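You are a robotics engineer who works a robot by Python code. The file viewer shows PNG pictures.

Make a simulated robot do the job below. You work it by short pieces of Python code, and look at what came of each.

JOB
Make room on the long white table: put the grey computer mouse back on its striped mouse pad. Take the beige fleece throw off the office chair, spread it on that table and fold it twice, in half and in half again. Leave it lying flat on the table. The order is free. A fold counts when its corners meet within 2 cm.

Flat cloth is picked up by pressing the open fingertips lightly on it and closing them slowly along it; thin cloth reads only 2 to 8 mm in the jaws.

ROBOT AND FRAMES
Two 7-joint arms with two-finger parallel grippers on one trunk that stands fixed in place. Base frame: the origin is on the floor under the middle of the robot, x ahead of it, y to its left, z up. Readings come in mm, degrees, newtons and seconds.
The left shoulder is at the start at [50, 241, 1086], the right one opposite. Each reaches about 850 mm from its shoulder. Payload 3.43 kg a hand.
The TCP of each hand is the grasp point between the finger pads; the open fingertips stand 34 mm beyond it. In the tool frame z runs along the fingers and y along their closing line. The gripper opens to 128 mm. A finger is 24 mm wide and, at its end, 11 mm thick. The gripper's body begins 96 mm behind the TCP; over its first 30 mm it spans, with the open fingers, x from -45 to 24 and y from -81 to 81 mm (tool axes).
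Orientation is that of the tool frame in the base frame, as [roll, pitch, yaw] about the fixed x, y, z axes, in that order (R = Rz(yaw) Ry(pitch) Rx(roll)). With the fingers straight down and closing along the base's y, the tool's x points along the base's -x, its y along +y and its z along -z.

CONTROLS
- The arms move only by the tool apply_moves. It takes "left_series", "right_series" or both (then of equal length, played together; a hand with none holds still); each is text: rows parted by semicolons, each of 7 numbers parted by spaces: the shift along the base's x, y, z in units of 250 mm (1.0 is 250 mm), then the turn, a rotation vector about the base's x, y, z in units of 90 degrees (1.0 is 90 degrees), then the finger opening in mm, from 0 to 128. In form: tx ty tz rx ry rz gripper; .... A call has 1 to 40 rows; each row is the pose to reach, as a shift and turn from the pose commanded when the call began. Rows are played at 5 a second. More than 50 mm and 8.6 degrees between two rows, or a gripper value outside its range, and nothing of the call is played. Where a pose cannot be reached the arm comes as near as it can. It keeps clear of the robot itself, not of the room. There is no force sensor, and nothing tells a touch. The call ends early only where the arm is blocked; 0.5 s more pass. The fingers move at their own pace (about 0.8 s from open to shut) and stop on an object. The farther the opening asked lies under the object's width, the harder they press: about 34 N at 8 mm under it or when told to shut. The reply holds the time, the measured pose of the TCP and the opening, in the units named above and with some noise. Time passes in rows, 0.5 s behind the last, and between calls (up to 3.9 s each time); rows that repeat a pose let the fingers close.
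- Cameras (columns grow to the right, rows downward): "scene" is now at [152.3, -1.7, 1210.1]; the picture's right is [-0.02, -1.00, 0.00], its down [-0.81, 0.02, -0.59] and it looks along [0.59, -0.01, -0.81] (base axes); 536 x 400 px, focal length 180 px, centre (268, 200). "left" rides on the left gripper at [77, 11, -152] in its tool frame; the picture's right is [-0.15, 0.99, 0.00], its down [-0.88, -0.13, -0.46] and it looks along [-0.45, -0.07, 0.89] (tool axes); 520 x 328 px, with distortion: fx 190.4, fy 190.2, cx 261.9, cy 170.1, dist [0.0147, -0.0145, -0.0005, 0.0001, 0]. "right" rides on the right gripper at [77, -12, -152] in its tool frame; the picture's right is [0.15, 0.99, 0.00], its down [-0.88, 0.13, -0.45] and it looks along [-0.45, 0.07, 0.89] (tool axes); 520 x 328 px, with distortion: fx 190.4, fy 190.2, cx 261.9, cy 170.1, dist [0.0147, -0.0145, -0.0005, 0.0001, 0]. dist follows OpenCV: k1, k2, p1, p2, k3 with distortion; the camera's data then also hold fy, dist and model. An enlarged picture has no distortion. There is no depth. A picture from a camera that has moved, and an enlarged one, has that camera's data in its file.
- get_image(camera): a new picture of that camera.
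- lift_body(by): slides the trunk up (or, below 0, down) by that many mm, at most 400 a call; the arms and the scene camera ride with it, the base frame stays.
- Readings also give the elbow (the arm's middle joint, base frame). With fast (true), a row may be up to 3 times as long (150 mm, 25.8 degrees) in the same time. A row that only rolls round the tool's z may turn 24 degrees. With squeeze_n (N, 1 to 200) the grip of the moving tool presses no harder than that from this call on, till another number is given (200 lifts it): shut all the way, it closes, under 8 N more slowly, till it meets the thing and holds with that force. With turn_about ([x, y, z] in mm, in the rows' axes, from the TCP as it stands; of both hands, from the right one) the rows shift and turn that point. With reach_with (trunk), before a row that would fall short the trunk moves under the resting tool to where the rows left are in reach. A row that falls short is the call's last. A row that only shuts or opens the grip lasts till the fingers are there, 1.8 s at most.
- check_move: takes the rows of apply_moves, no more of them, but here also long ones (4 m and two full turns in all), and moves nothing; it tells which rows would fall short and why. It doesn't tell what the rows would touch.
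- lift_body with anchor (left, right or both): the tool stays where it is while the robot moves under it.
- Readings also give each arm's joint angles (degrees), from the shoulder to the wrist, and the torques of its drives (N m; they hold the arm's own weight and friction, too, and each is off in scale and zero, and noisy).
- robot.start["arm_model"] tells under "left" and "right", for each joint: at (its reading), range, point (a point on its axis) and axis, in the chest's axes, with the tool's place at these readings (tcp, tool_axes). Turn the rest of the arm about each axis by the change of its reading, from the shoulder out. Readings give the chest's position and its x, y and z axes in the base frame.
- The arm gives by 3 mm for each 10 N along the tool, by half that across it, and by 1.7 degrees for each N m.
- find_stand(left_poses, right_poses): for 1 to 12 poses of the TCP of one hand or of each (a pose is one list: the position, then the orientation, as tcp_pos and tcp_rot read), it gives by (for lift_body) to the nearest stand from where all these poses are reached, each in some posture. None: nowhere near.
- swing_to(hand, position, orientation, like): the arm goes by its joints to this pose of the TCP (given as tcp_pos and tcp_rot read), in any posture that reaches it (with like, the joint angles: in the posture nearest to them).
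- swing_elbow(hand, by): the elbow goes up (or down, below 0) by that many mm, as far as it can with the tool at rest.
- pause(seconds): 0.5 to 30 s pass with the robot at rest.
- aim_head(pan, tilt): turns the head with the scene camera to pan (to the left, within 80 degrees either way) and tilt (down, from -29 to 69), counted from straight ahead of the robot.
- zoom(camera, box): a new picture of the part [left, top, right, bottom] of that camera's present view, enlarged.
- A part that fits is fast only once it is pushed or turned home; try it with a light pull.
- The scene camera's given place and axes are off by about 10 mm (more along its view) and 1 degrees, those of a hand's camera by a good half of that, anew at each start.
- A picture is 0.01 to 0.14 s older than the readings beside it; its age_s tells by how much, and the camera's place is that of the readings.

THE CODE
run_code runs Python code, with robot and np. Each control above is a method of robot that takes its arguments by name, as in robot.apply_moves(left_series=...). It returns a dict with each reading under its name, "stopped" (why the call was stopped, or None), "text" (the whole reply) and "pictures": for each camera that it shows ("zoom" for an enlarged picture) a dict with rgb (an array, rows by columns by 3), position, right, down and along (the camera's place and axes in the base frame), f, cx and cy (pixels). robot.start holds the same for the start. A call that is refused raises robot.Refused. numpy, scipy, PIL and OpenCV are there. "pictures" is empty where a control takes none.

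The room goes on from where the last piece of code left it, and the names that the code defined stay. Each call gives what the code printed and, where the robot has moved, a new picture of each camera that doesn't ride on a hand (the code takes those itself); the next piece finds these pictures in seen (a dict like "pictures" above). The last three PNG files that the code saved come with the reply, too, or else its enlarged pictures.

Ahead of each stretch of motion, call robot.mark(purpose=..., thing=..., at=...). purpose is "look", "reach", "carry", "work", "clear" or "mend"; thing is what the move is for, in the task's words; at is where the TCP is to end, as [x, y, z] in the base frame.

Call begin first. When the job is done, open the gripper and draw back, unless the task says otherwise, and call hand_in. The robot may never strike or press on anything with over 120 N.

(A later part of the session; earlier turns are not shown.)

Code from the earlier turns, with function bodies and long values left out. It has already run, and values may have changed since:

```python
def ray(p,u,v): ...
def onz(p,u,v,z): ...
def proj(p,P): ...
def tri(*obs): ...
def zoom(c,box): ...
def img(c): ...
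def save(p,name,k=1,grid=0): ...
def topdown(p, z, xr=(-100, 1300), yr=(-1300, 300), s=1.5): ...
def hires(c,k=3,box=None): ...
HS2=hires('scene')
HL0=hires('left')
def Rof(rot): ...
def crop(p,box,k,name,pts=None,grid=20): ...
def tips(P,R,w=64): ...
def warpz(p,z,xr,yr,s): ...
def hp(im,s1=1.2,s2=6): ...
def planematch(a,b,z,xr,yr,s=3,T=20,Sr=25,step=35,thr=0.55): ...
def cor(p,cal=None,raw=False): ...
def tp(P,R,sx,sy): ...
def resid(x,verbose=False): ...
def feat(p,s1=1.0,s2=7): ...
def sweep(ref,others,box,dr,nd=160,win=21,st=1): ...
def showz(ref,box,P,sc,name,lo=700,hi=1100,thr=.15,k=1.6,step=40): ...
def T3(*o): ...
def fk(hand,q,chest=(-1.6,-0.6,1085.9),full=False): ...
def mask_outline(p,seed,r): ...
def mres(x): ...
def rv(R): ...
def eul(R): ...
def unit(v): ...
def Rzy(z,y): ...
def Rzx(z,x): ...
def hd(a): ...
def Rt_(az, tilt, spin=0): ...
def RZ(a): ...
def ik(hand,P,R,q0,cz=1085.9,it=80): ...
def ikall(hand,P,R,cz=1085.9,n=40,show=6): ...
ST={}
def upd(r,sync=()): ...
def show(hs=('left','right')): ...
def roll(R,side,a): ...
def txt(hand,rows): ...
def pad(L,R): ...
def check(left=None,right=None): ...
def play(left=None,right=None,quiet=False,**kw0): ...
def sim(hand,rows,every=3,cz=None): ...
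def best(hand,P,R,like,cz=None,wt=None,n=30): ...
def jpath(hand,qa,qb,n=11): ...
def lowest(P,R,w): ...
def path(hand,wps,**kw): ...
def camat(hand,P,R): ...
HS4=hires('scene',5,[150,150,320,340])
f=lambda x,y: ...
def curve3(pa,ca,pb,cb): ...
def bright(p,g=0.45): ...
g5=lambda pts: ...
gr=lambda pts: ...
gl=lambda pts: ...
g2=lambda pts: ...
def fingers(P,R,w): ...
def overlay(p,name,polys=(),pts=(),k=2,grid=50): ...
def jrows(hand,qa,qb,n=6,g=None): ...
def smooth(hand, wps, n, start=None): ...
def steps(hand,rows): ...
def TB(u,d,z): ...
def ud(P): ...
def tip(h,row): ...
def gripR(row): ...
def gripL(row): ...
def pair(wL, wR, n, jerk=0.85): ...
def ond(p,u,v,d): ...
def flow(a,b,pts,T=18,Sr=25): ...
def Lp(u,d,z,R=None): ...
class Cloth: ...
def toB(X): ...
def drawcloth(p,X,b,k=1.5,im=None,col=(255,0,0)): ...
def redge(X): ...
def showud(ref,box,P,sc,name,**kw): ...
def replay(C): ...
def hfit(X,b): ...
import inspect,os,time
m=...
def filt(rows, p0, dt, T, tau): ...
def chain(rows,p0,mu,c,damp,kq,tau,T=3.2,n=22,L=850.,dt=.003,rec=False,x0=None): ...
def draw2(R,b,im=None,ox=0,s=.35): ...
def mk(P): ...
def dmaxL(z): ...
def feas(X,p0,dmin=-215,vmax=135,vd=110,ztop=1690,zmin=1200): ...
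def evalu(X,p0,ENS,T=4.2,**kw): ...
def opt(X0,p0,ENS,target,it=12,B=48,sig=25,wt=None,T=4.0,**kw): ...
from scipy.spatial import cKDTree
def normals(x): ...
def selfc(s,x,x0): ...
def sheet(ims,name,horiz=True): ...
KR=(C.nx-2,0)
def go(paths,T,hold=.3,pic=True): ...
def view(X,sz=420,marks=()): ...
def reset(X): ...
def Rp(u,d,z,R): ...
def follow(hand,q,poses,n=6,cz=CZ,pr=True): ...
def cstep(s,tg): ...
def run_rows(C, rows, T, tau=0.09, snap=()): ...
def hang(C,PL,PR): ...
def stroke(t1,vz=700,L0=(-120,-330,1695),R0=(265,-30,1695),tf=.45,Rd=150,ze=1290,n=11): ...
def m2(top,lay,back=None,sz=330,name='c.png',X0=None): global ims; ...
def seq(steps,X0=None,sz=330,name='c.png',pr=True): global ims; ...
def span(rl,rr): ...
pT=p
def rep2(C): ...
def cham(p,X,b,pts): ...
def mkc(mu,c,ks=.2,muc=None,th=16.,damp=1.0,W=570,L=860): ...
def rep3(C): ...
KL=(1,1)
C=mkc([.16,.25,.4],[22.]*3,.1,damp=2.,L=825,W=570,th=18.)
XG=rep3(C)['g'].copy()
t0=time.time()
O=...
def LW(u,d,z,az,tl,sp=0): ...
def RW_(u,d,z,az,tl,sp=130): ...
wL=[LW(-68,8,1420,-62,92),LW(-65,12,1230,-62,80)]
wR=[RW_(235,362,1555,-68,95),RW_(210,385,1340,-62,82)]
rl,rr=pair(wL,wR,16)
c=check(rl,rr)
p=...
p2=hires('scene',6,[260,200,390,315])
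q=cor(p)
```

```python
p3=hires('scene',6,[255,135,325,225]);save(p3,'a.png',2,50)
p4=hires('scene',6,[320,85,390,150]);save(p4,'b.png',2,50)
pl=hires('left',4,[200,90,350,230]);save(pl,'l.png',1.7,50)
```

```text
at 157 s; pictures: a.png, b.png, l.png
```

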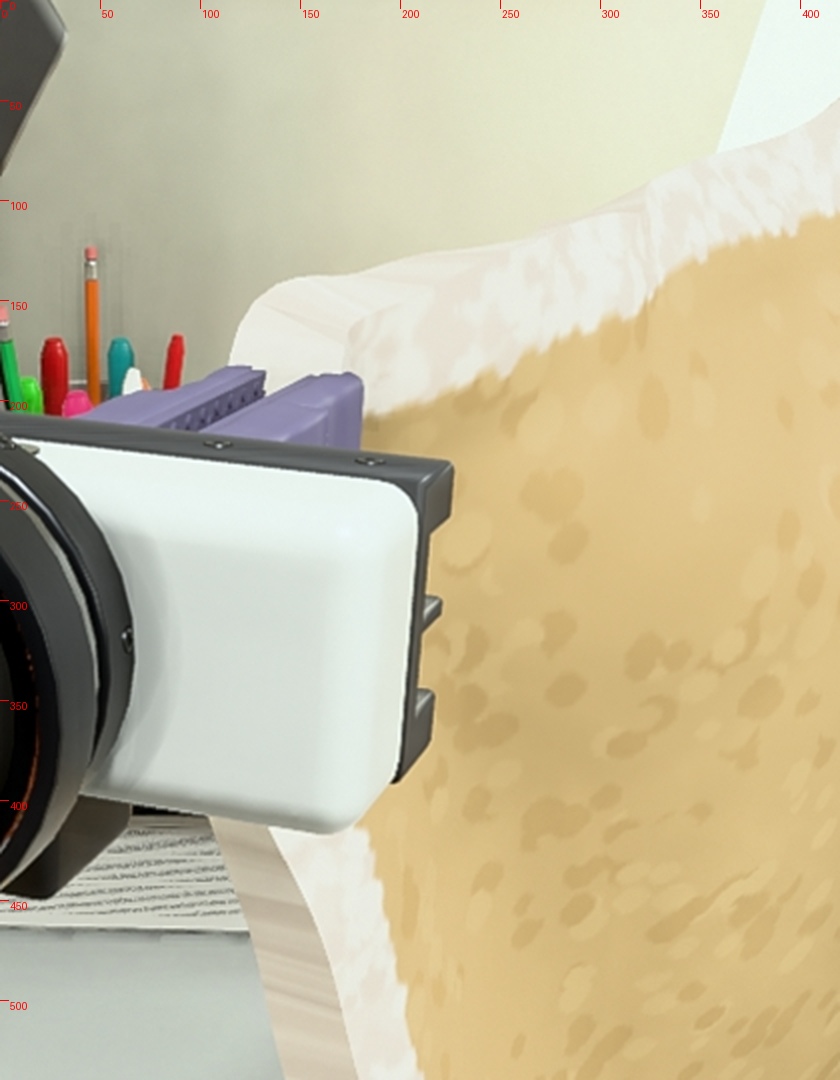

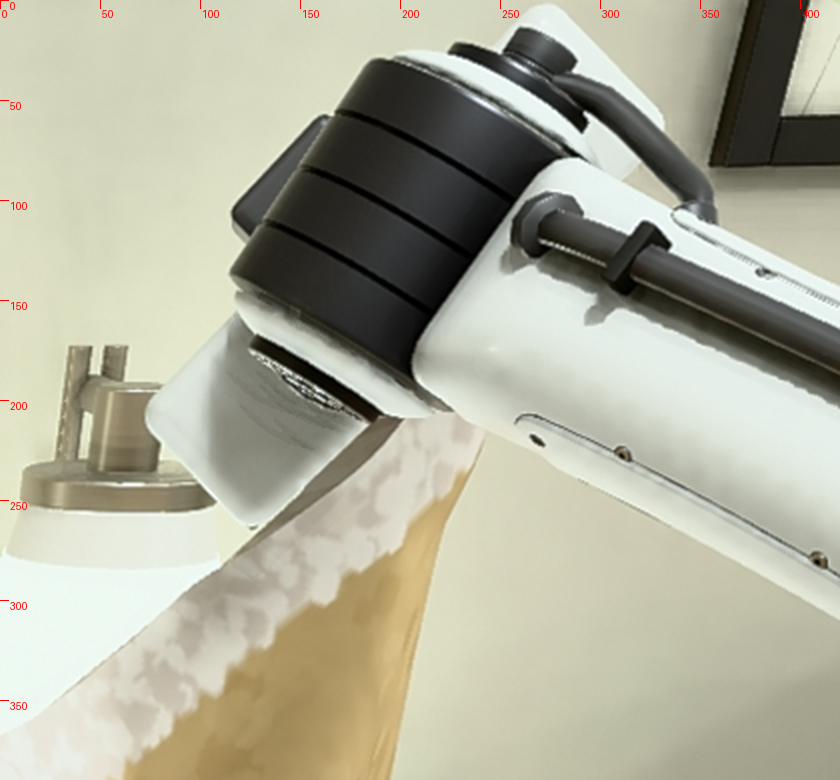

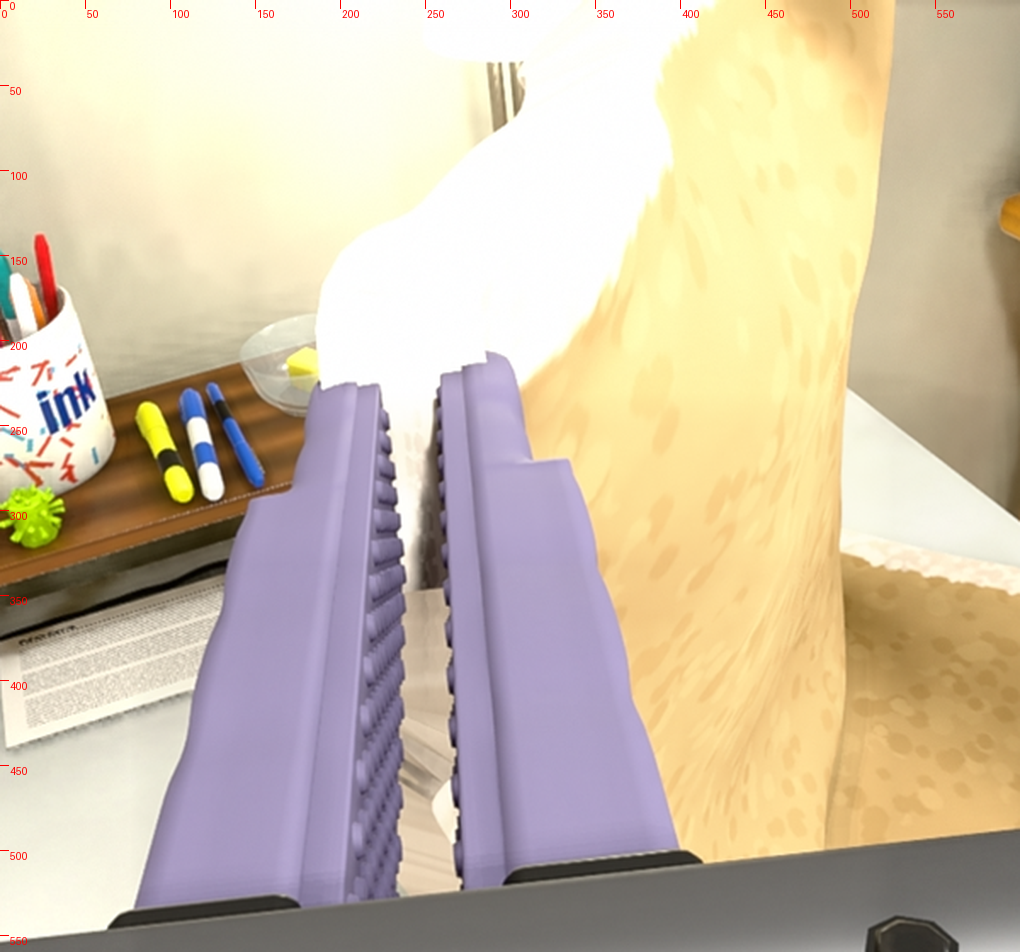

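```python
L_=[]
for k,v in list(globals().items()):
    if isinstance(v,dict) and 'rgb' in v: L_.append((k,v.get('cam'),v['rgb'].shape[:2],np.round(v['position']).tolist(),np.round(v['along'],2).tolist()))
for x in L_: print(x)
print(robot.start['pictures'].keys())
s0=dict(robot.start['pictures']['scene']);s0['cam']='scene';save(s0,'a.png',2,50)
```

```text
('p', 'scene', (840, 840), [147.0, -70.0, 1391.0], [0.64, -0.58, -0.5])
('q', 'scene', (840, 840), [150.0, -61.0, 1395.0], [0.66, -0.56, -0.49])
('S0', 'scene', (400, 536), [152.0, -2.0, 1210.0], [0.59, -0.01, -0.81])
('L0', None, (328, 520), [341.0, 147.0, 1420.0], [0.45, -0.07, -0.89])
('R0', None, (328, 520), [282.0, -266.0, 1350.0], [0.45, 0.07, -0.89])
('Z1', 'scene', (400, 536), [152.0, -2.0, 1210.0], [0.59, -0.01, -0.81])
('Z2', None, (327, 520), [282.0, -266.0, 1350.0], [0.45, 0.07, -0.89])
('Z3', None, (327, 520), [341.0, 147.0, 1420.0], [0.45, -0.07, -0.89])
('S1', 'scene', (400, 536), [123.0, -75.0, 1223.0], [0.41, -0.58, -0.71])
('Z4', 'scene', (400, 536), [123.0, -75.0, 1223.0], [0.41, -0.58, -0.71])
('S2', None, (400, 536), [145.0, 67.0, 1240.0], [0.61, 0.55, -0.57])
('Z5', None, (400, 536), [145.0, 67.0, 1240.0], [0.61, 0.55, -0.57])
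('Z6', None, (327, 520), [341.0, 147.0, 1420.0], [0.45, -0.07, -0.89])
('Z7', None, (327, 520), [282.0, -266.0, 1350.0], [0.45, 0.07, -0.89])
('HS2', 'scene', (1200, 1608), [145.0, 67.0, 1240.0], [0.61, 0.55, -0.57])
('HL0', 'left', (984, 1560), [341.0, 147.0, 1420.0], [0.45, -0.07, -0.89])
('HR0', 'right', (984, 1560), [282.0, -266.0, 1350.0], [0.45, 0.07, -0.89])
('Z8', 'right', (327, 520), [282.0, -266.0, 1350.0], [0.45, 0.07, -0.89])
('Z9', 'scene', (400, 536), [145.0, 67.0, 1240.0], [0.61, 0.55, -0.57])
('Z10', 'right', (327, 520), [282.0, -266.0, 1350.0], [0.45, 0.07, -0.89])
('M1', 'right', (327, 520), [282.0, -266.0, 1350.0], [0.45, 0.07, -0.89])
('M2', 'left', (327, 520), [341.0, 147.0, 1420.0], [0.45, -0.07, -0.89])
('R1', 'right', (328, 520), [512.0, -657.0, 1056.0], [0.01, -0.03, -1.0])
('HR1', 'right', (870, 1560), [512.0, -657.0, 1056.0], [0.01, -0.03, -1.0])
('HS3', 'scene', (600, 1240), [141.0, -59.0, 1223.0], [0.54, -0.45, -0.71])
('R2', 'right', (328, 520), [504.0, -691.0, 953.0], [0.05, 0.03, -1.0])
('R3', 'right', (328, 520), [740.0, -345.0, 986.0], [-0.02, 0.06, -1.0])
('M3', 'scene', (400, 536), [140.0, -59.0, 1223.0], [0.54, -0.45, -0.71])
('M4', 'left', (327, 520), [341.0, 147.0, 1420.0], [0.45, -0.07, -0.89])
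('R4', 'right', (327, 520), [536.0, -634.0, 1004.0], [-0.1, 0.09, -0.99])
('M5', 'scene', (400, 536), [140.0, -59.0, 1222.0], [0.54, -0.45, -0.71])
('M6', 'scene', (400, 536), [140.0, -59.0, 1222.0], [0.54, -0.45, -0.71])
('HR2', 'right', (690, 960), [533.0, -211.0, 1109.0], [0.33, 0.7, -0.63])
('Z11', 'right', (327, 520), [533.0, -211.0, 1109.0], [0.33, 0.7, -0.63])
('HS4', 'scene', (950, 850), [161.0, 42.0, 1240.0], [0.74, 0.35, -0.57])
('Z12', 'scene', (400, 536), [161.0, 42.0, 1240.0], [0.74, 0.35, -0.57])
('HR2b', 'right', (390, 600), [533.0, -211.0, 1109.0], [0.33, 0.7, -0.63])
('HS5', 'scene', (600, 950), [161.0, 42.0, 1240.0], [0.74, 0.35, -0.57])
('R5', 'right', (327, 520), [539.0, -64.0, 873.0], [-0.11, 0.61, -0.78])
('Z13', None, (400, 536), [161.0, 42.0, 1240.0], [0.74, 0.35, -0.57])
('R6', 'right', (327, 520), [511.0, 44.0, 852.0], [-0.11, 0.61, -0.78])
('R7', 'right', (327, 520), [511.0, 44.0, 852.0], [-0.11, 0.61, -0.78])
('R8', 'right', (328, 520), [441.0, -248.0, 1476.0], [0.03, 0.63, 0.78])
('L8', None, (328, 520), [480.0, 352.0, 1635.0], [0.7, -0.25, -0.66])
('HS6', 'scene', (1020, 660), [157.0, -61.0, 1398.0], [0.74, -0.52, -0.42])
('R9', None, (328, 520), [445.0, -666.0, 956.0], [0.59, -0.78, -0.19])
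('L9', None, (328, 520), [475.0, -235.0, 1050.0], [0.42, -0.51, -0.75])
('S9', 'scene', (400, 536), [147.0, -69.0, 1250.0], [0.64, -0.58, -0.5])
('S10', None, (400, 536), [157.0, -61.0, 1399.0], [0.74, -0.52, -0.42])
('L10', None, (327, 520), [492.0, 16.0, 1322.0], [-0.47, -0.88, -0.04])
('HS7', 'scene', (900, 870), [121.0, -73.0, 1358.0], [0.38, -0.55, -0.74])
('Sa', 'scene', (400, 536), [147.0, -70.0, 1249.0], [0.64, -0.58, -0.5])
('Sb', 'scene', (400, 536), [147.0, -69.0, 1249.0], [0.64, -0.58, -0.5])
('Ra', None, (328, 520), [375.0, -625.0, 833.0], [0.33, -0.91, -0.25])
('Rb', None, (328, 520), [349.0, -607.0, 832.0], [0.33, -0.91, -0.25])
('Sa2', 'scene', (400, 536), [147.0, -70.0, 1249.0], [0.64, -0.58, -0.5])
('Sb2', 'scene', (400, 536), [147.0, -70.0, 1249.0], [0.64, -0.58, -0.5])
('HSf', 'scene', (800, 780), [147.0, -70.0, 1249.0], [0.64, -0.58, -0.5])
('HRf', 'right', (480, 640), [445.0, -666.0, 956.0], [0.59, -0.78, -0.19])
('HLf', 'left', (540, 960), [471.0, -236.0, 1171.0], [0.42, -0.51, -0.75])
('pl', 'left', (560, 600), [377.0, -230.0, 1339.0], [0.44, -0.68, -0.59])
('pr', 'right', (328, 520), [323.0, -688.0, 1525.0], [0.65, -0.72, 0.26])
('ps', 'scene', (630, 660), [147.0, -70.0, 1249.0], [0.64, -0.58, -0.5])
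('pT', 'scene', (840, 840), [147.0, -70.0, 1391.0], [0.64, -0.58, -0.5])
('pF', 'scene', (990, 600), [147.0, -70.0, 1391.0], [0.64, -0.58, -0.5])
('p2', 'scene', (690, 780), [147.0, -70.0, 1391.0], [0.64, -0.58, -0.5])
('p3', 'scene', (540, 420), [147.0, -70.0, 1391.0], [0.64, -0.58, -0.5])
('p4', 'scene', (390, 420), [147.0, -70.0, 1391.0], [0.64, -0.58, -0.5])
dict_keys(['scene', 'right', 'left'])
at 157 s; pictures: a.png
```

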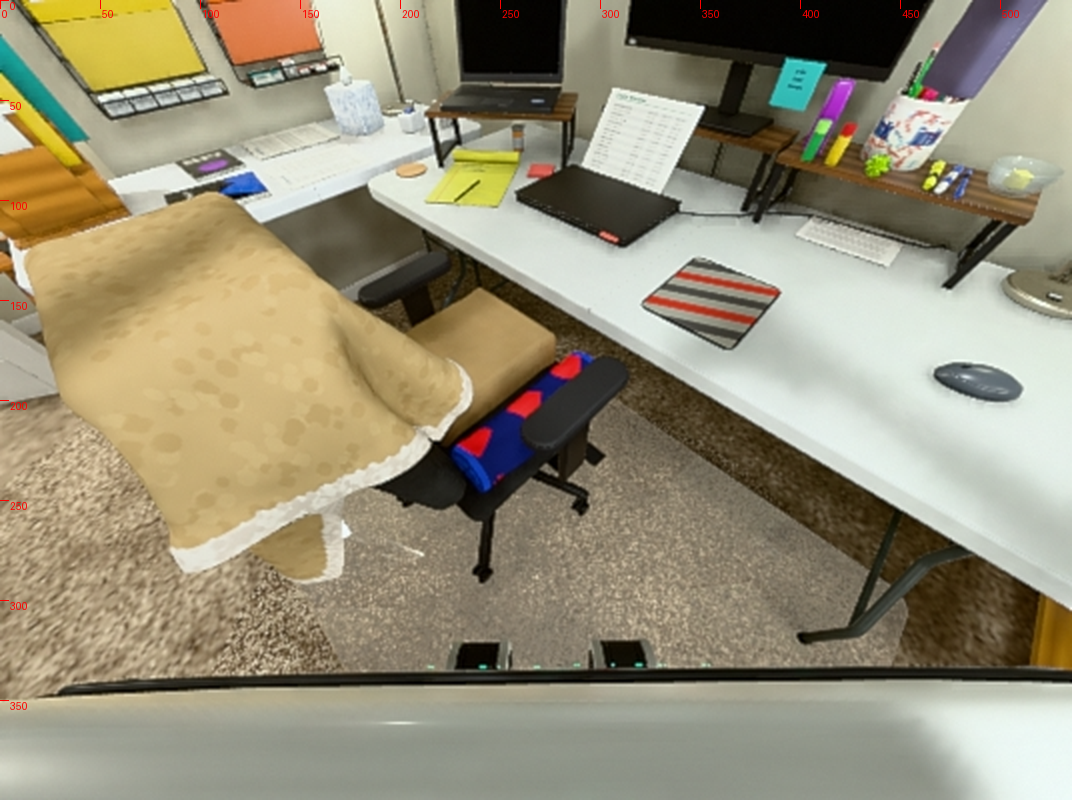

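```python
save(HS2,'a.png',.7,100);save(HL0,'b.png',.7,100);save(HS4,'c.png',1,100)
```

```text
at 157 s; pictures: a.png, b.png, c.png
```

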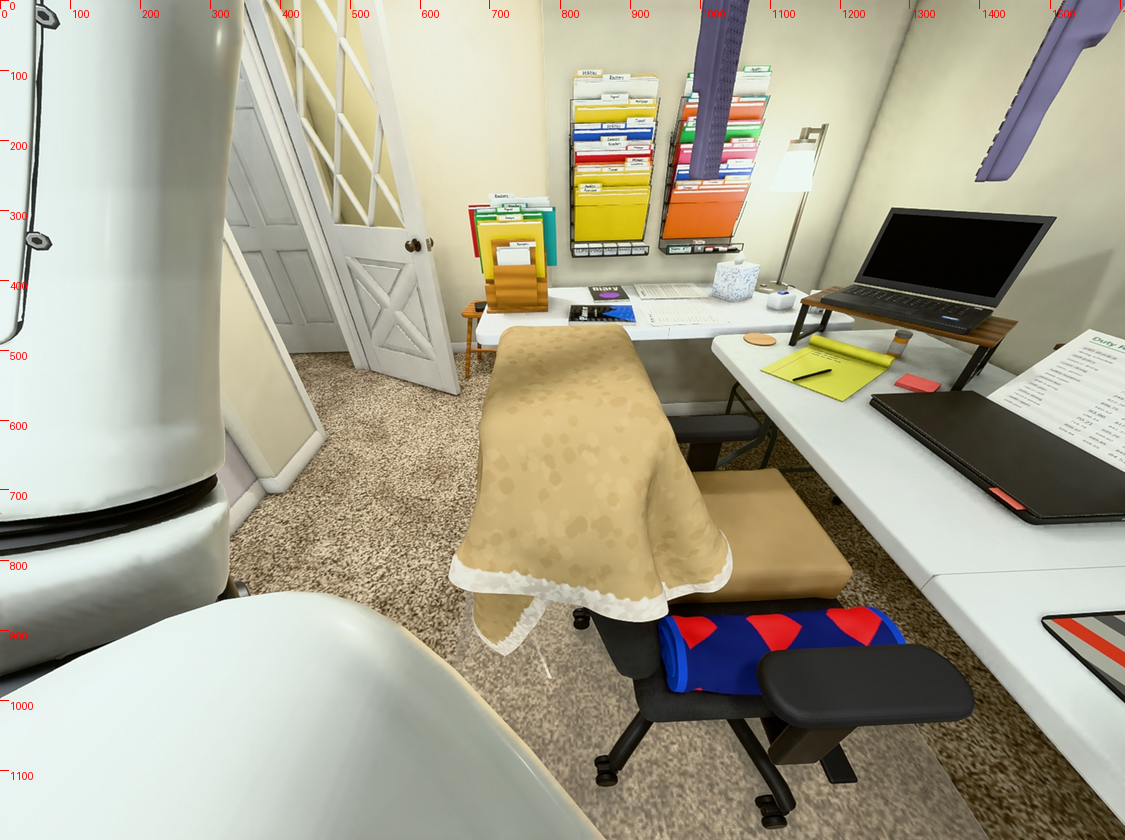

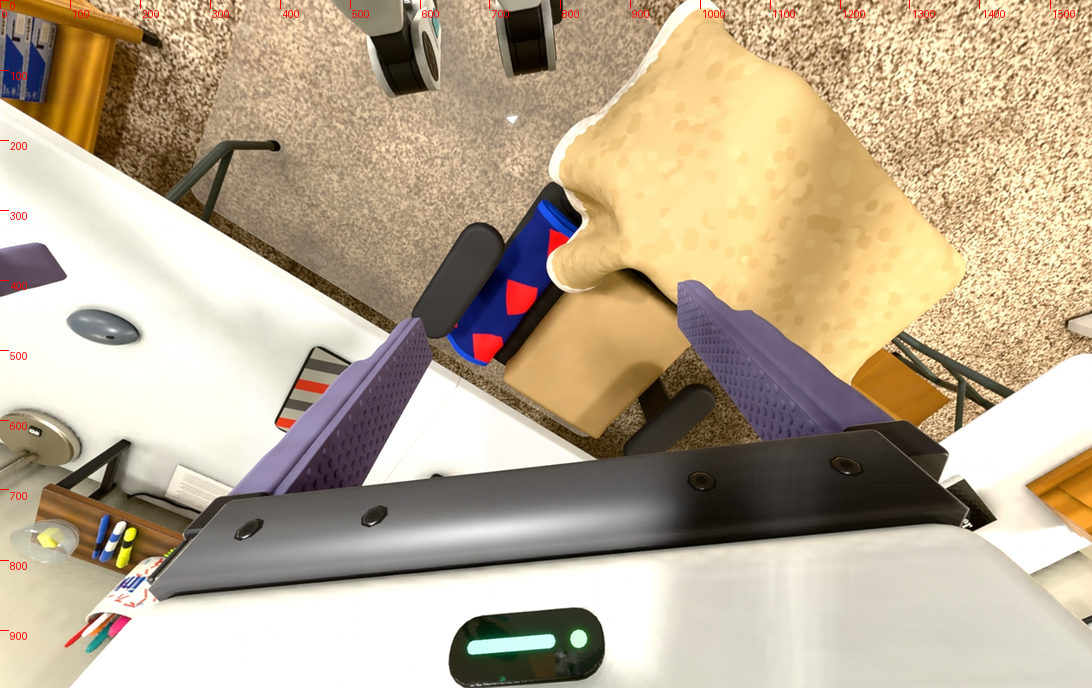

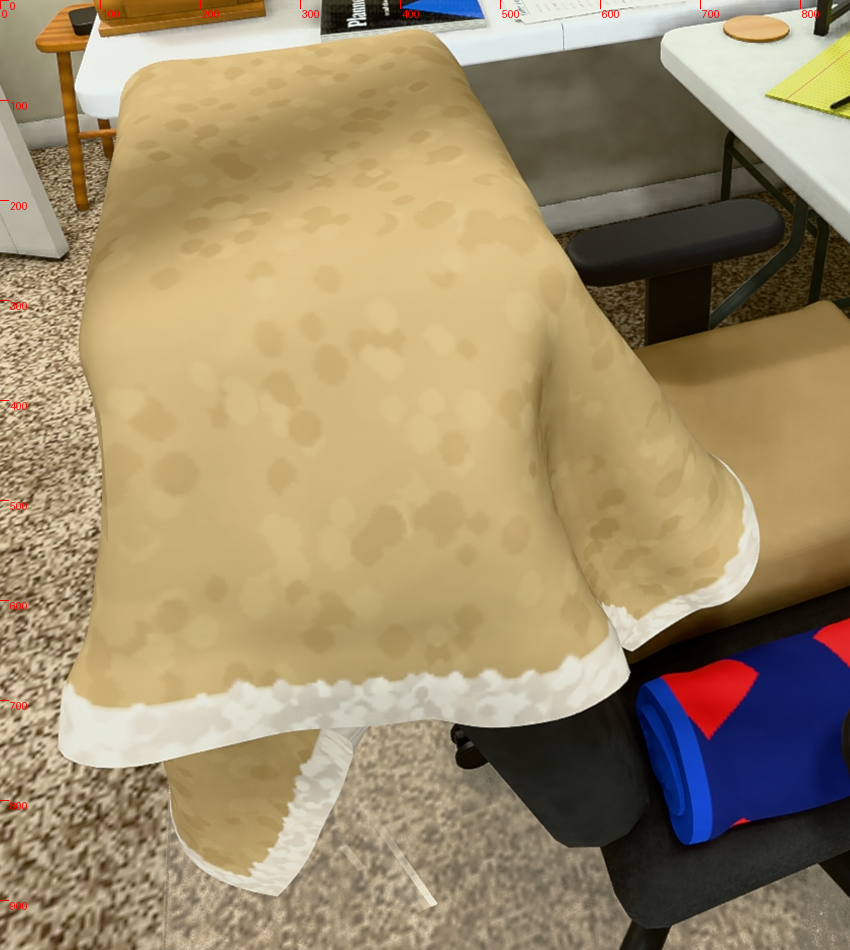

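```python
box=[620,440,1080,920]
Pm,scm=sweep(HS2,[HL0],box,(250,900),120,25);showz(HS2,box,Pm,scm,'a.png',700,1100,.2,1.9,50)
ok=scm>.3;Q=Pm[ok]
for y in range(100,340,30):
    print(y,[int(np.percentile(Q[m,2],90)) if (m:=((np.abs(Q[:,0]-x)<15)&(np.abs(Q[:,1]-y)<15))).sum()>20 else 0 for x in range(200,480,30)])
```

```text
100 [0, 0, 0, 997, 1010, 0, 1045, 853, 836, 882]
130 [0, 980, 981, 974, 1010, 845, 1048, 1109, 1054, 813]
160 [0, 0, 0, 1039, 907, 1024, 1050, 1123, 1068, 1096]
190 [0, 0, 0, 0, 873, 1100, 1111, 1122, 974, 1100]
220 [0, 0, 0, 1122, 927, 968, 986, 1005, 1082, 1084]
250 [0, 0, 880, 919, 952, 1052, 1001, 1015, 1026, 1006]
280 [0, 892, 915, 940, 970, 999, 1014, 1023, 1024, 0]
310 [0, 902, 943, 982, 1001, 1012, 1022, 1021, 0, 0]
at 157 s; pictures: a.png
```

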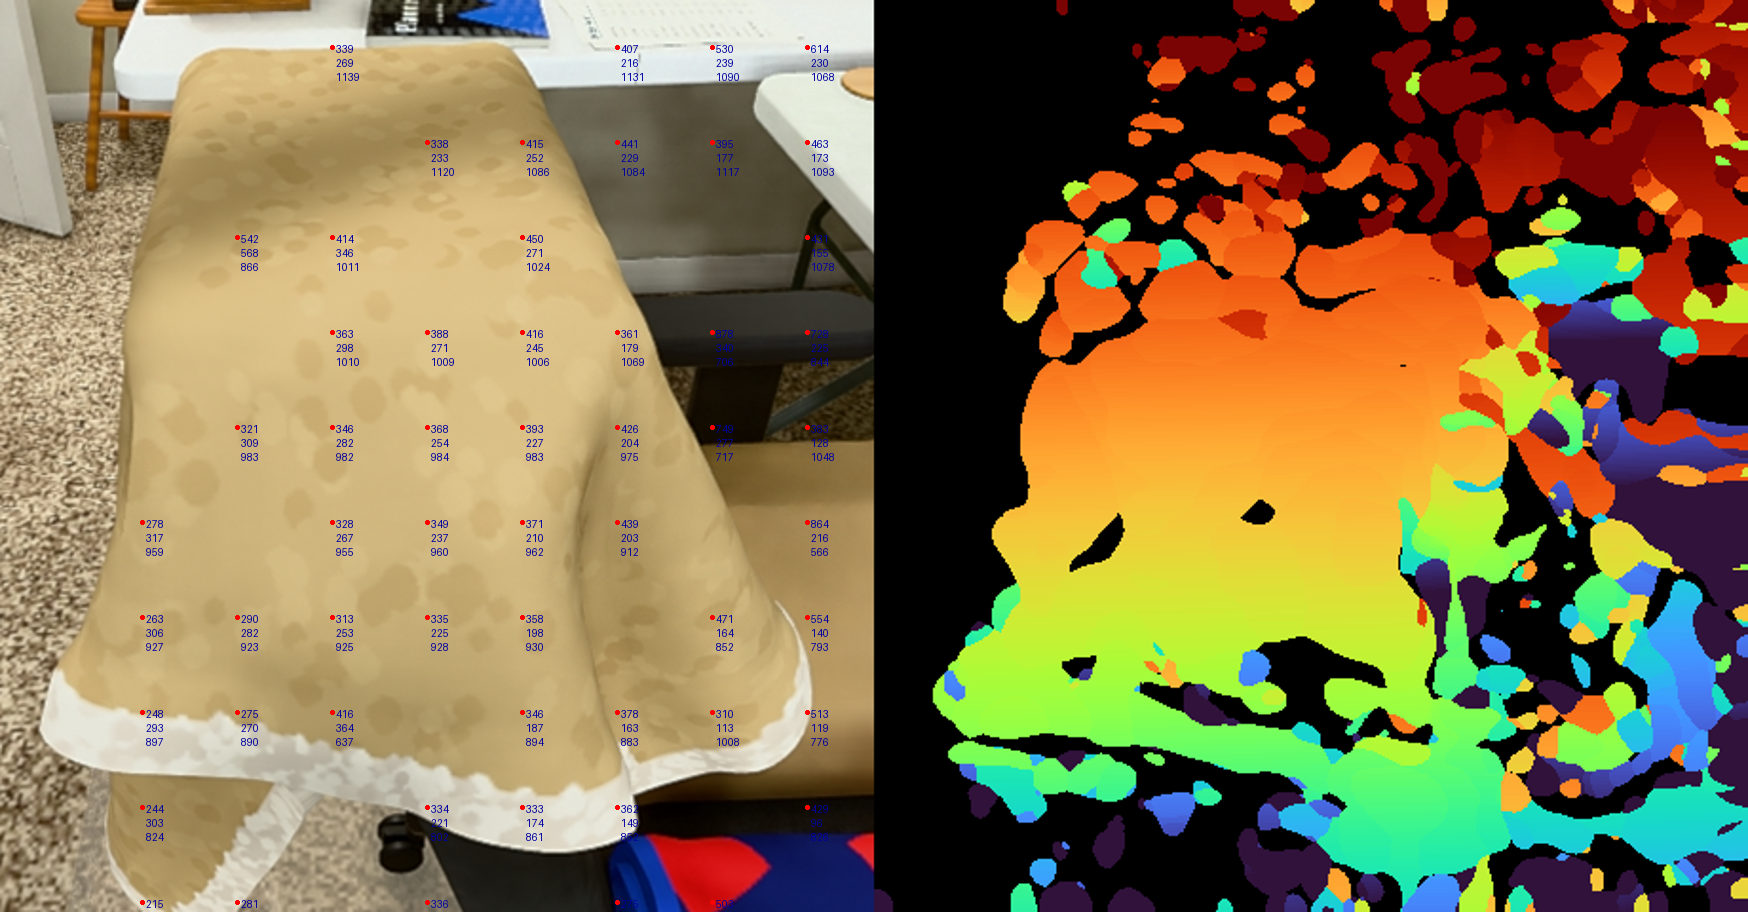

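```python
wL=[LW(-150,58,1095,-62,72,-10)]
wR=[RW_(85,432,1190,-48,74)]
rl,rr=pair(wL,wR,8);print(steps('left',rl),steps('right',rr),span(rl,rr));c=check(rl,rr);sim('left',rl,5);sim('right',rr,5)
if 'every row' in c['text']:
    robot.mark(purpose='carry',thing='beige fleece throw',at=rr[-1][0].round().tolist())
    r=play(rl,rr)
    p=hires('scene',3,[170,130,450,330]);save(p,'a.png',1.3)
```

```text
(np.float64(35.8), np.float64(2.8)) (np.float64(42.9), np.float64(3.6)) [475, 473, 469, 463, 458, 454, 452, 451]
check 8 : every row is in reach
0 [ 454. -344. 1232.] [ 102.  -11.  -93.   83.   26.  -32. -100.] 0.0 0.0 [ 343.  161. 1287.]
5 [ 533. -322. 1120.] [  93.  -11. -102.   69.   32.  -17. -102.] 0.0 0.0 [ 349.  163. 1241.]
7 [ 544. -319. 1106.] [  93.  -11. -104.   66.   34.  -15. -102.] 0.1 0.0 [ 348.  160. 1238.]
0 [ 528. -810. 1339.] [ 122.   74. -105.   65.   24.  -57.   12.] 0.1 0.0 [ 140. -534. 1279.]
5 [ 628. -766. 1214.] [ 107.   65. -109.   56.   32.  -42.   20.] 0.0 0.0 [ 190. -516. 1265.]
7 [ 642. -760. 1197.] [ 105.   64. -109.   53.   34.  -39.   20.] 0.1 0.0 [ 200. -511. 1261.]
left [ 544.2 -319.3 1107.6] [151.7 -69.6 -31.7] w 7.5 q [  93.  -11. -104.   66.   33.  -16. -100.] el [ 352.  160. 1240.]
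right [ 640.8 -760.  1196.9] [-109.8   38.5 -150.7] w 7.8 q [ 105.   64. -109.   54.   33.  -39.   22.] el [ 199. -512. 1261.]
chest 1228.2 t 158.7
at 159 s; pictures: scene, a.png
```

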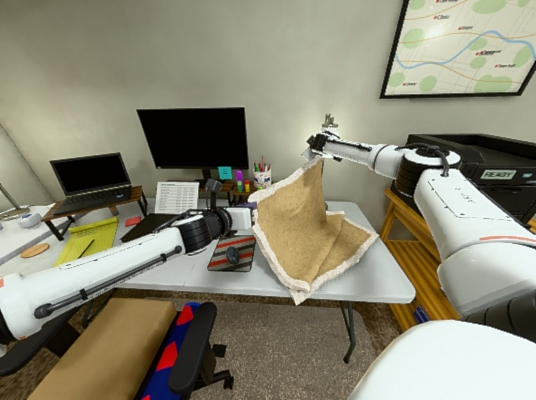

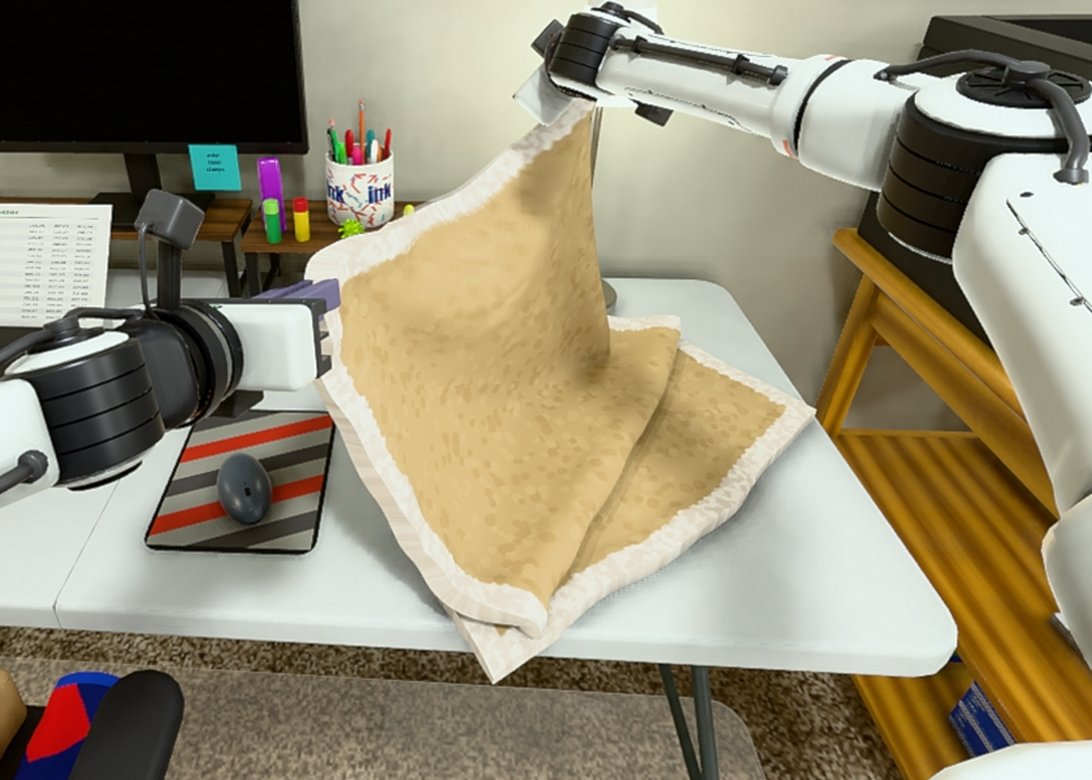

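```python
robot.mark(purpose='carry',thing='beige fleece throw',at=[641,-760,1017])
r=robot.lift_body(by=-180);upd(r,('left','right'));show();print(r['stopped'])
p=hires('scene',3,[170,110,470,320]);save(p,'a.png',1.3)
```

```text
left [ 544.5 -317.6  926.5] [151.6 -69.7 -31.7] w 7.5 q [  92.  -11. -103.   66.   33.  -16. -102.] el [ 349.  163. 1056.]
right [ 640.7 -760.  1018.6] [-110.    38.5 -150.9] w 7.8 q [ 106.   64. -110.   54.   33.  -39.   22.] el [ 201. -512. 1083.]
chest 1048.7 t 161.8
None
at 162 s; pictures: scene, a.png
```

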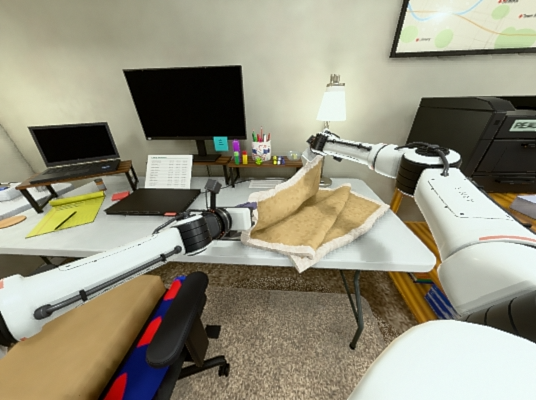

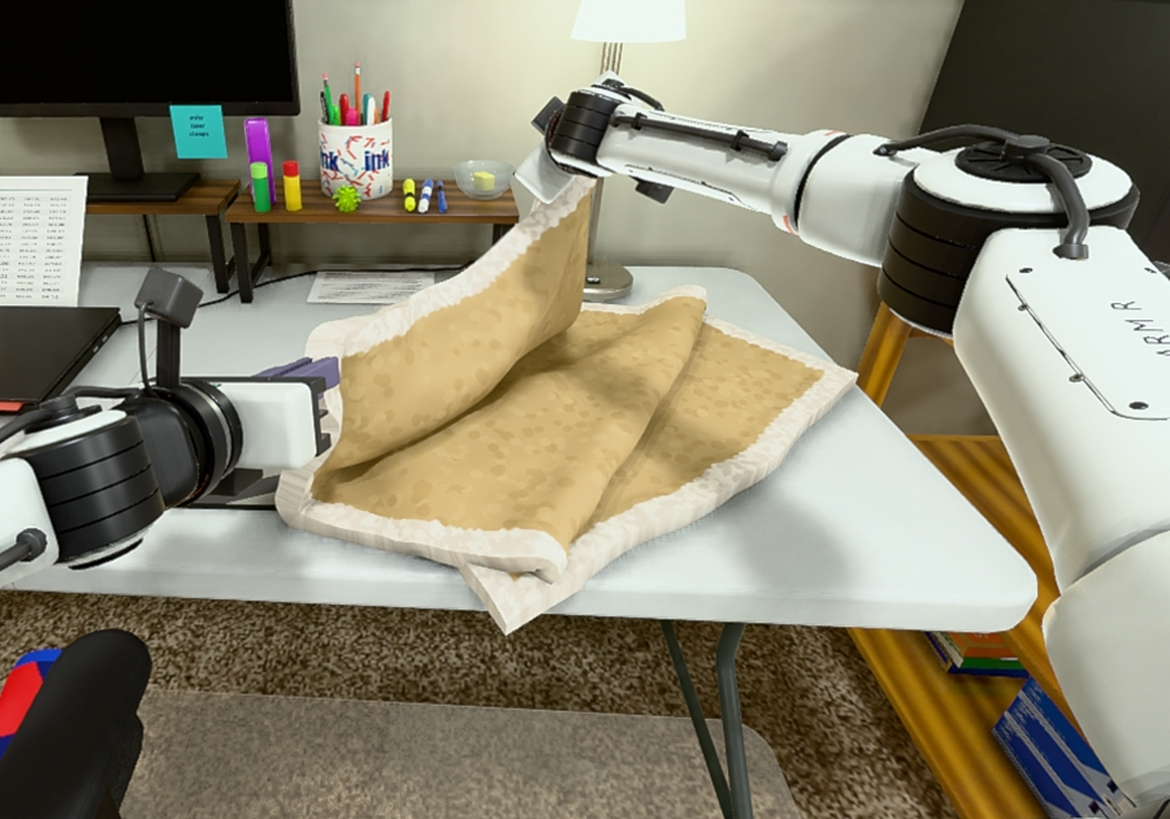

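```python
sub=Pm[140:340,90:290].reshape(-1,3);ss=scm[140:340,90:290].ravel()
CH=sub[(ss>.3)&(sub[:,2]<1030)&(sub[:,2]>930)&(sub[:,1]>195)][::15]
CH=np.r_[CH,[[x,y,1010] for x in range(380,620,15) for y in range(270,560,15) if -120<x-y<190]]
CHt=cKDTree(CH)
def chair(q,cz=None):
    pts=fk('left',q,(-1.6,-.6,cz or ST['cz']),True)[2];S=np.r_[np.linspace(pts[1],pts[3],12),np.linspace(pts[3],pts[5],12)]
    return int(CHt.query(S)[0].min())
def simL(rows,q=None,cz=None):
    q=ST['left']['q'] if q is None else q;m=999
    for P,R,g in rows: q,a,b=ik('left',P,R,q,cz or ST['cz']);m=min(m,chair(q,cz))
    print('L end',q.round(),round(a,1),'elbow',fk('left',q,(-1.6,-.6,cz or ST['cz']),True)[2][3].round(),'chair',m);return q
def hull(P,R,w):
    pts=[(sx*12,sy*(w/2+11),34) for sx in(-1,1) for sy in(-1,1)]+[(x,y,z) for x in(-45,24) for y in(-81,81) for z in(-96,-160)]+[(x,y,z) for x in(60,105) for y in(-35,35) for z in(-145,-200)]+[(x,y,-236) for x in(-75,45) for y in(-45,45)]
    return ud(P+np.array(pts,float)@R.T)
print('now',chair(ST['left']['q']))
for az,u,d in((-70,-165,-55),(-55,-165,-55),(-45,-165,-55),(-45,-150,-55)):
    rl=smooth('left',[LW(u,d,870,az,72,-40)+(0,)],10);simL(rl)
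wR=[RW_(-20,432,930,-36,68),RW_(-100,415,815,-30,63)]
wL=[LW(-160,5,900,-55,72,-25),LW(-160,-55,870,-50,72,-40)]
rl,rr=pair(wL,wR,12);print(steps('left',rl),steps('right',rr),span(rl,rr));c=check(rl,rr);simL(rl);sim('right',rr,5)
H=hull(*rr[-1][:2],8);print(H[np.argsort(H[:,2])[:6]].round())
```

```text
now 105
L end [ 78.  11. -94.  94.  33. -19. -92.] 0.0 elbow [350. 279. 985.] chair 1
L end [ 67.   6. -85. 100.  12. -44. -81.] 0.0 elbow [334. 253. 927.] chair 1
L end [ 63.   0. -84. 101.   3. -58. -75.] 0.0 elbow [325. 222. 909.] chair 5
L end [ 62.  -2. -84. 100.   2. -60. -74.] 0.0 elbow [323. 210. 907.] chair 12
(np.float64(19.0), np.float64(5.6)) (np.float64(39.8), np.float64(4.1)) [452, 450, 449, 447, 447, 450, 456, 462, 468, 473, 475, 476]
check 12 : every row is in reach
L end [ 65.   3. -85. 101.   7. -52. -76.] 0.0 elbow [332. 235. 921.] chair 1
0 [ 643. -758. 1016.] [ 105.   63. -111.   53.   34.  -39.   22.] 0.0 0.0 [ 201. -510. 1083.]
5 [ 715. -687.  936.] [  96.   52. -111.   42.   49.  -26.   12.] 0.1 0.0 [ 252. -476. 1063.]
10 [ 756. -626.  830.] [  82.   38. -110.   24.   65.  -17.    1.] 0.1 0.0 [ 300. -420. 1008.]
11 [ 757. -624.  826.] [  82.   38. -109.   23.   66.  -17.   -1.] 0.1 0.0 [ 302. -417. 1005.]
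[[-100.  414.  794.]
 [ -96.  268.  801.]
 [-120.  416.  808.]
 [   6.  242.  808.]
 [ -84.  429.  814.]
 [-104.  431.  828.]]
at 162 s; pictures: scene
```

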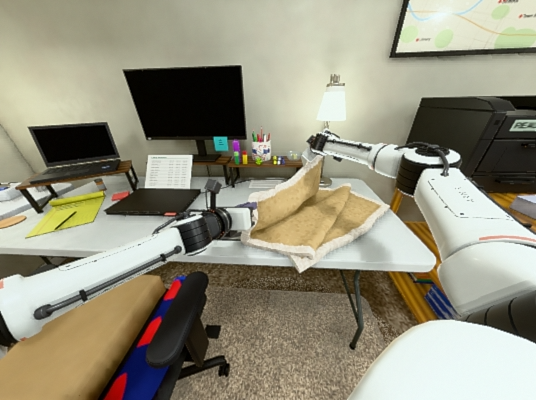

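```python
for az,tl,u,d in((-62,48,-160,-50),(-62,42,-160,-50),(-55,42,-160,-50),(-70,42,-160,-50),(-62,35,-160,-55)):
    rl=smooth('left',[LW(u,d,870,az,tl,-30)+(0,)],10);simL(rl);check(left=rl)
```

```text
L end [ 109.   -5. -111.   85.   79.  -28. -106.] 0.0 elbow [ 340.  194. 1144.] chair 105
check 10 : every row is in reach
L end [ 113.   -9. -112.   79.   98.  -32. -120.] 0.0 elbow [ 331.  173. 1159.] chair 106
check 10 : every row is in reach
L end [ 109.   -9. -107.   80.   83.  -40. -104.] 0.0 elbow [ 337.  172. 1142.] chair 106
check 10 : every row is in reach
L end [ 112.   -8. -113.   76.  113.  -30. -142.] 0.0 elbow [ 334.  179. 1155.] chair 107
check 10 : every row is in reach
L end [ 114.  -13. -111.   72.  110.  -41. -130.] 0.0 elbow [ 324.  155. 1162.] chair 107
check 10 : every row is in reach
at 162 s; pictures: scene
```

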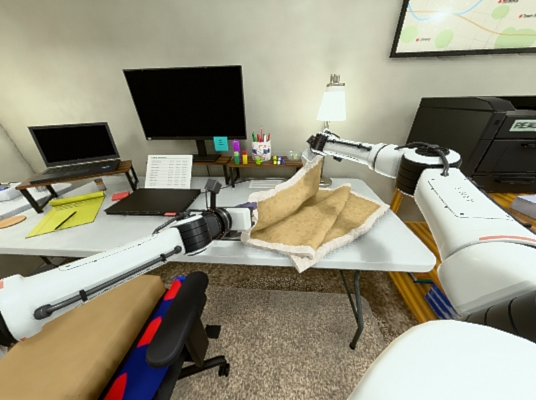

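```python
wR=[RW_(-20,432,930,-36,68),RW_(-100,415,815,-30,63)]
wL=[LW(-160,5,895,-62,58,-20),LW(-160,-52,870,-62,45,-30)]
rl,rr=pair(wL,wR,11);print(steps('left',rl),steps('right',rr),span(rl,rr));c=check(rl,rr);simL(rl)
if 'every row' in c['text']:
    robot.mark(purpose='carry',thing='beige fleece throw',at=rr[-1][0].round().tolist())
    r=play(rl,rr)
    p=hires('scene',3,[170,110,470,320]);save(p,'a.png',1.3)
    pl=img('left');pl['cam']='left';save(pl,'l.png',2);pr=img('right');pr['cam']='right';save(pr,'r.png',2)
```

```text
(np.float64(17.9), np.float64(5.6)) (np.float64(43.9), np.float64(4.5)) [452, 450, 449, 448, 449, 453, 459, 465, 470, 472, 474]
check 11 : every row is in reach
L end [ 115.   -9. -116.   83.   93.  -26. -112.] 0.0 elbow [ 327.  177. 1170.] chair 106
left [ 477.2 -242.   893. ] [153.5 -37.6 -22.8] w 7.4 q [ 114.   -8. -114.   83.   91.  -27. -112.] el [ 332.  179. 1162.]
right [ 756.9 -624.3  825.9] [-123.9   35.1 -140.7] w 7.8 q [  82.   38. -108.   23.   66.  -17.   -2.] el [ 301. -419. 1008.]
chest 1048.7 t 165.3
at 165 s; pictures: scene, a.png, l.png, r.png
```

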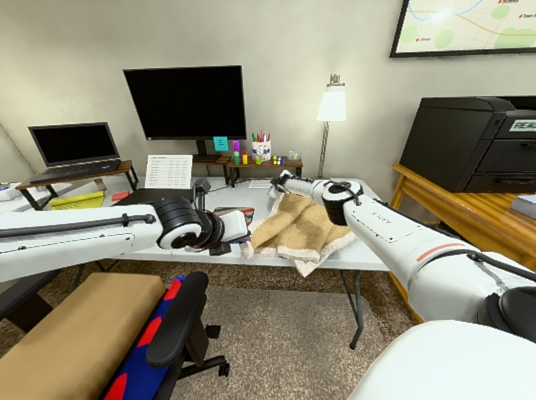

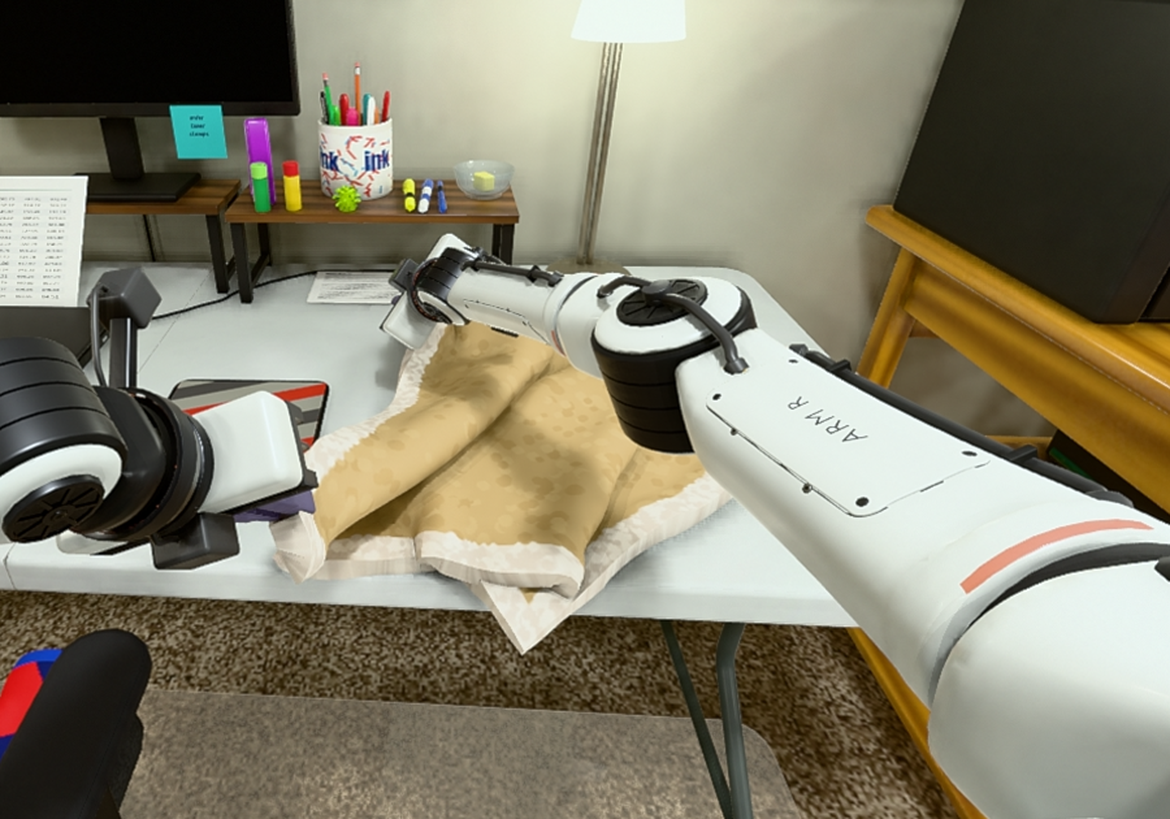

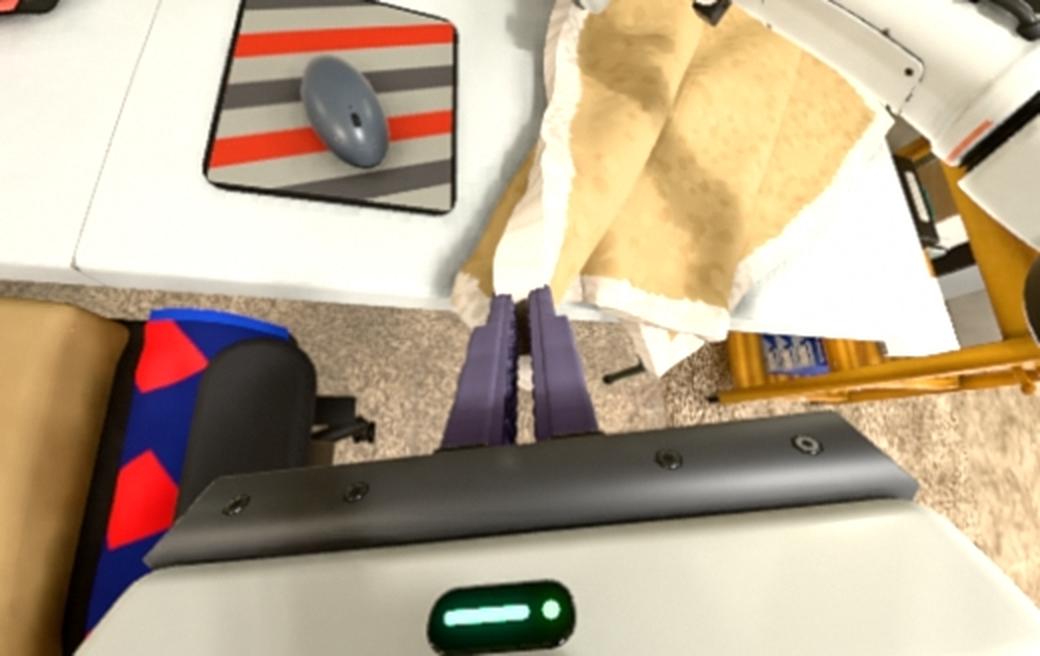

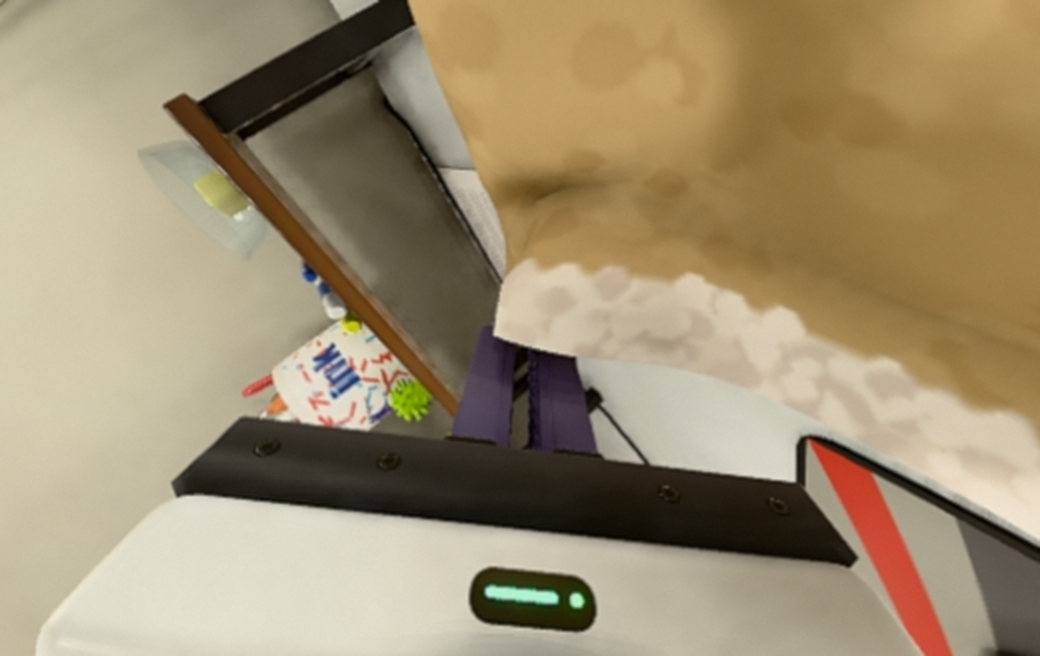

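```python
pN=p
print('cart far corner',T3((pT,771/1.2,327/1.2),(pN,868/1.3,217/1.3)))
full=hires('scene',2,[330,80,536,340]);save(full,'a.png',2,50)
q=cor(pT)
for z in(840,900,950):
    print(z,[ud(onz(q,a/1.2,b/1.2,z)).round().tolist() for a,b in((771,327),(900,455),(1005,555),(792,322),(950,455))])
q=cor(pN)
for z in(840,900,950):
    print(z,[ud(onz(q,a/1.3,b/1.3,z)).round().tolist() for a,b in((868,217),(1000,305),(1168,412),(895,208),(1090,322))])
pl=hires('left',3,[250,100,420,210]);save(pl,'l.png',2,50)
pD=hires('scene',6,[275,240,335,285]);save(pD,'b.png',2.5,50)
```

```text
cart far corner (array([  463.58, -1375.91,   824.44]), [0.0, 0.0])
840 [[626.0, 686.0, 840.0], [612.0, 305.0, 840.0], [609.0, 128.0, 840.0], [674.0, 708.0, 840.0], [677.0, 308.0, 840.0]]
900 [[551.0, 565.0, 900.0], [539.0, 225.0, 900.0], [537.0, 67.0, 900.0], [594.0, 585.0, 900.0], [597.0, 228.0, 900.0]]
950 [[489.0, 465.0, 950.0], [478.0, 159.0, 950.0], [476.0, 17.0, 950.0], [528.0, 482.0, 950.0], [530.0, 161.0, 950.0]]
840 [[617.0, 672.0, 840.0], [605.0, 357.0, 840.0], [603.0, 136.0, 840.0], [681.0, 717.0, 840.0], [673.0, 315.0, 840.0]]
900 [[508.0, 496.0, 900.0], [498.0, 231.0, 900.0], [497.0, 45.0, 900.0], [563.0, 533.0, 900.0], [555.0, 196.0, 900.0]]
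950 [[418.0, 349.0, 950.0], [410.0, 126.0, 950.0], [408.0, -30.0, 950.0], [464.0, 380.0, 950.0], [457.0, 96.0, 950.0]]
at 165 s; pictures: a.png, l.png, b.png
```

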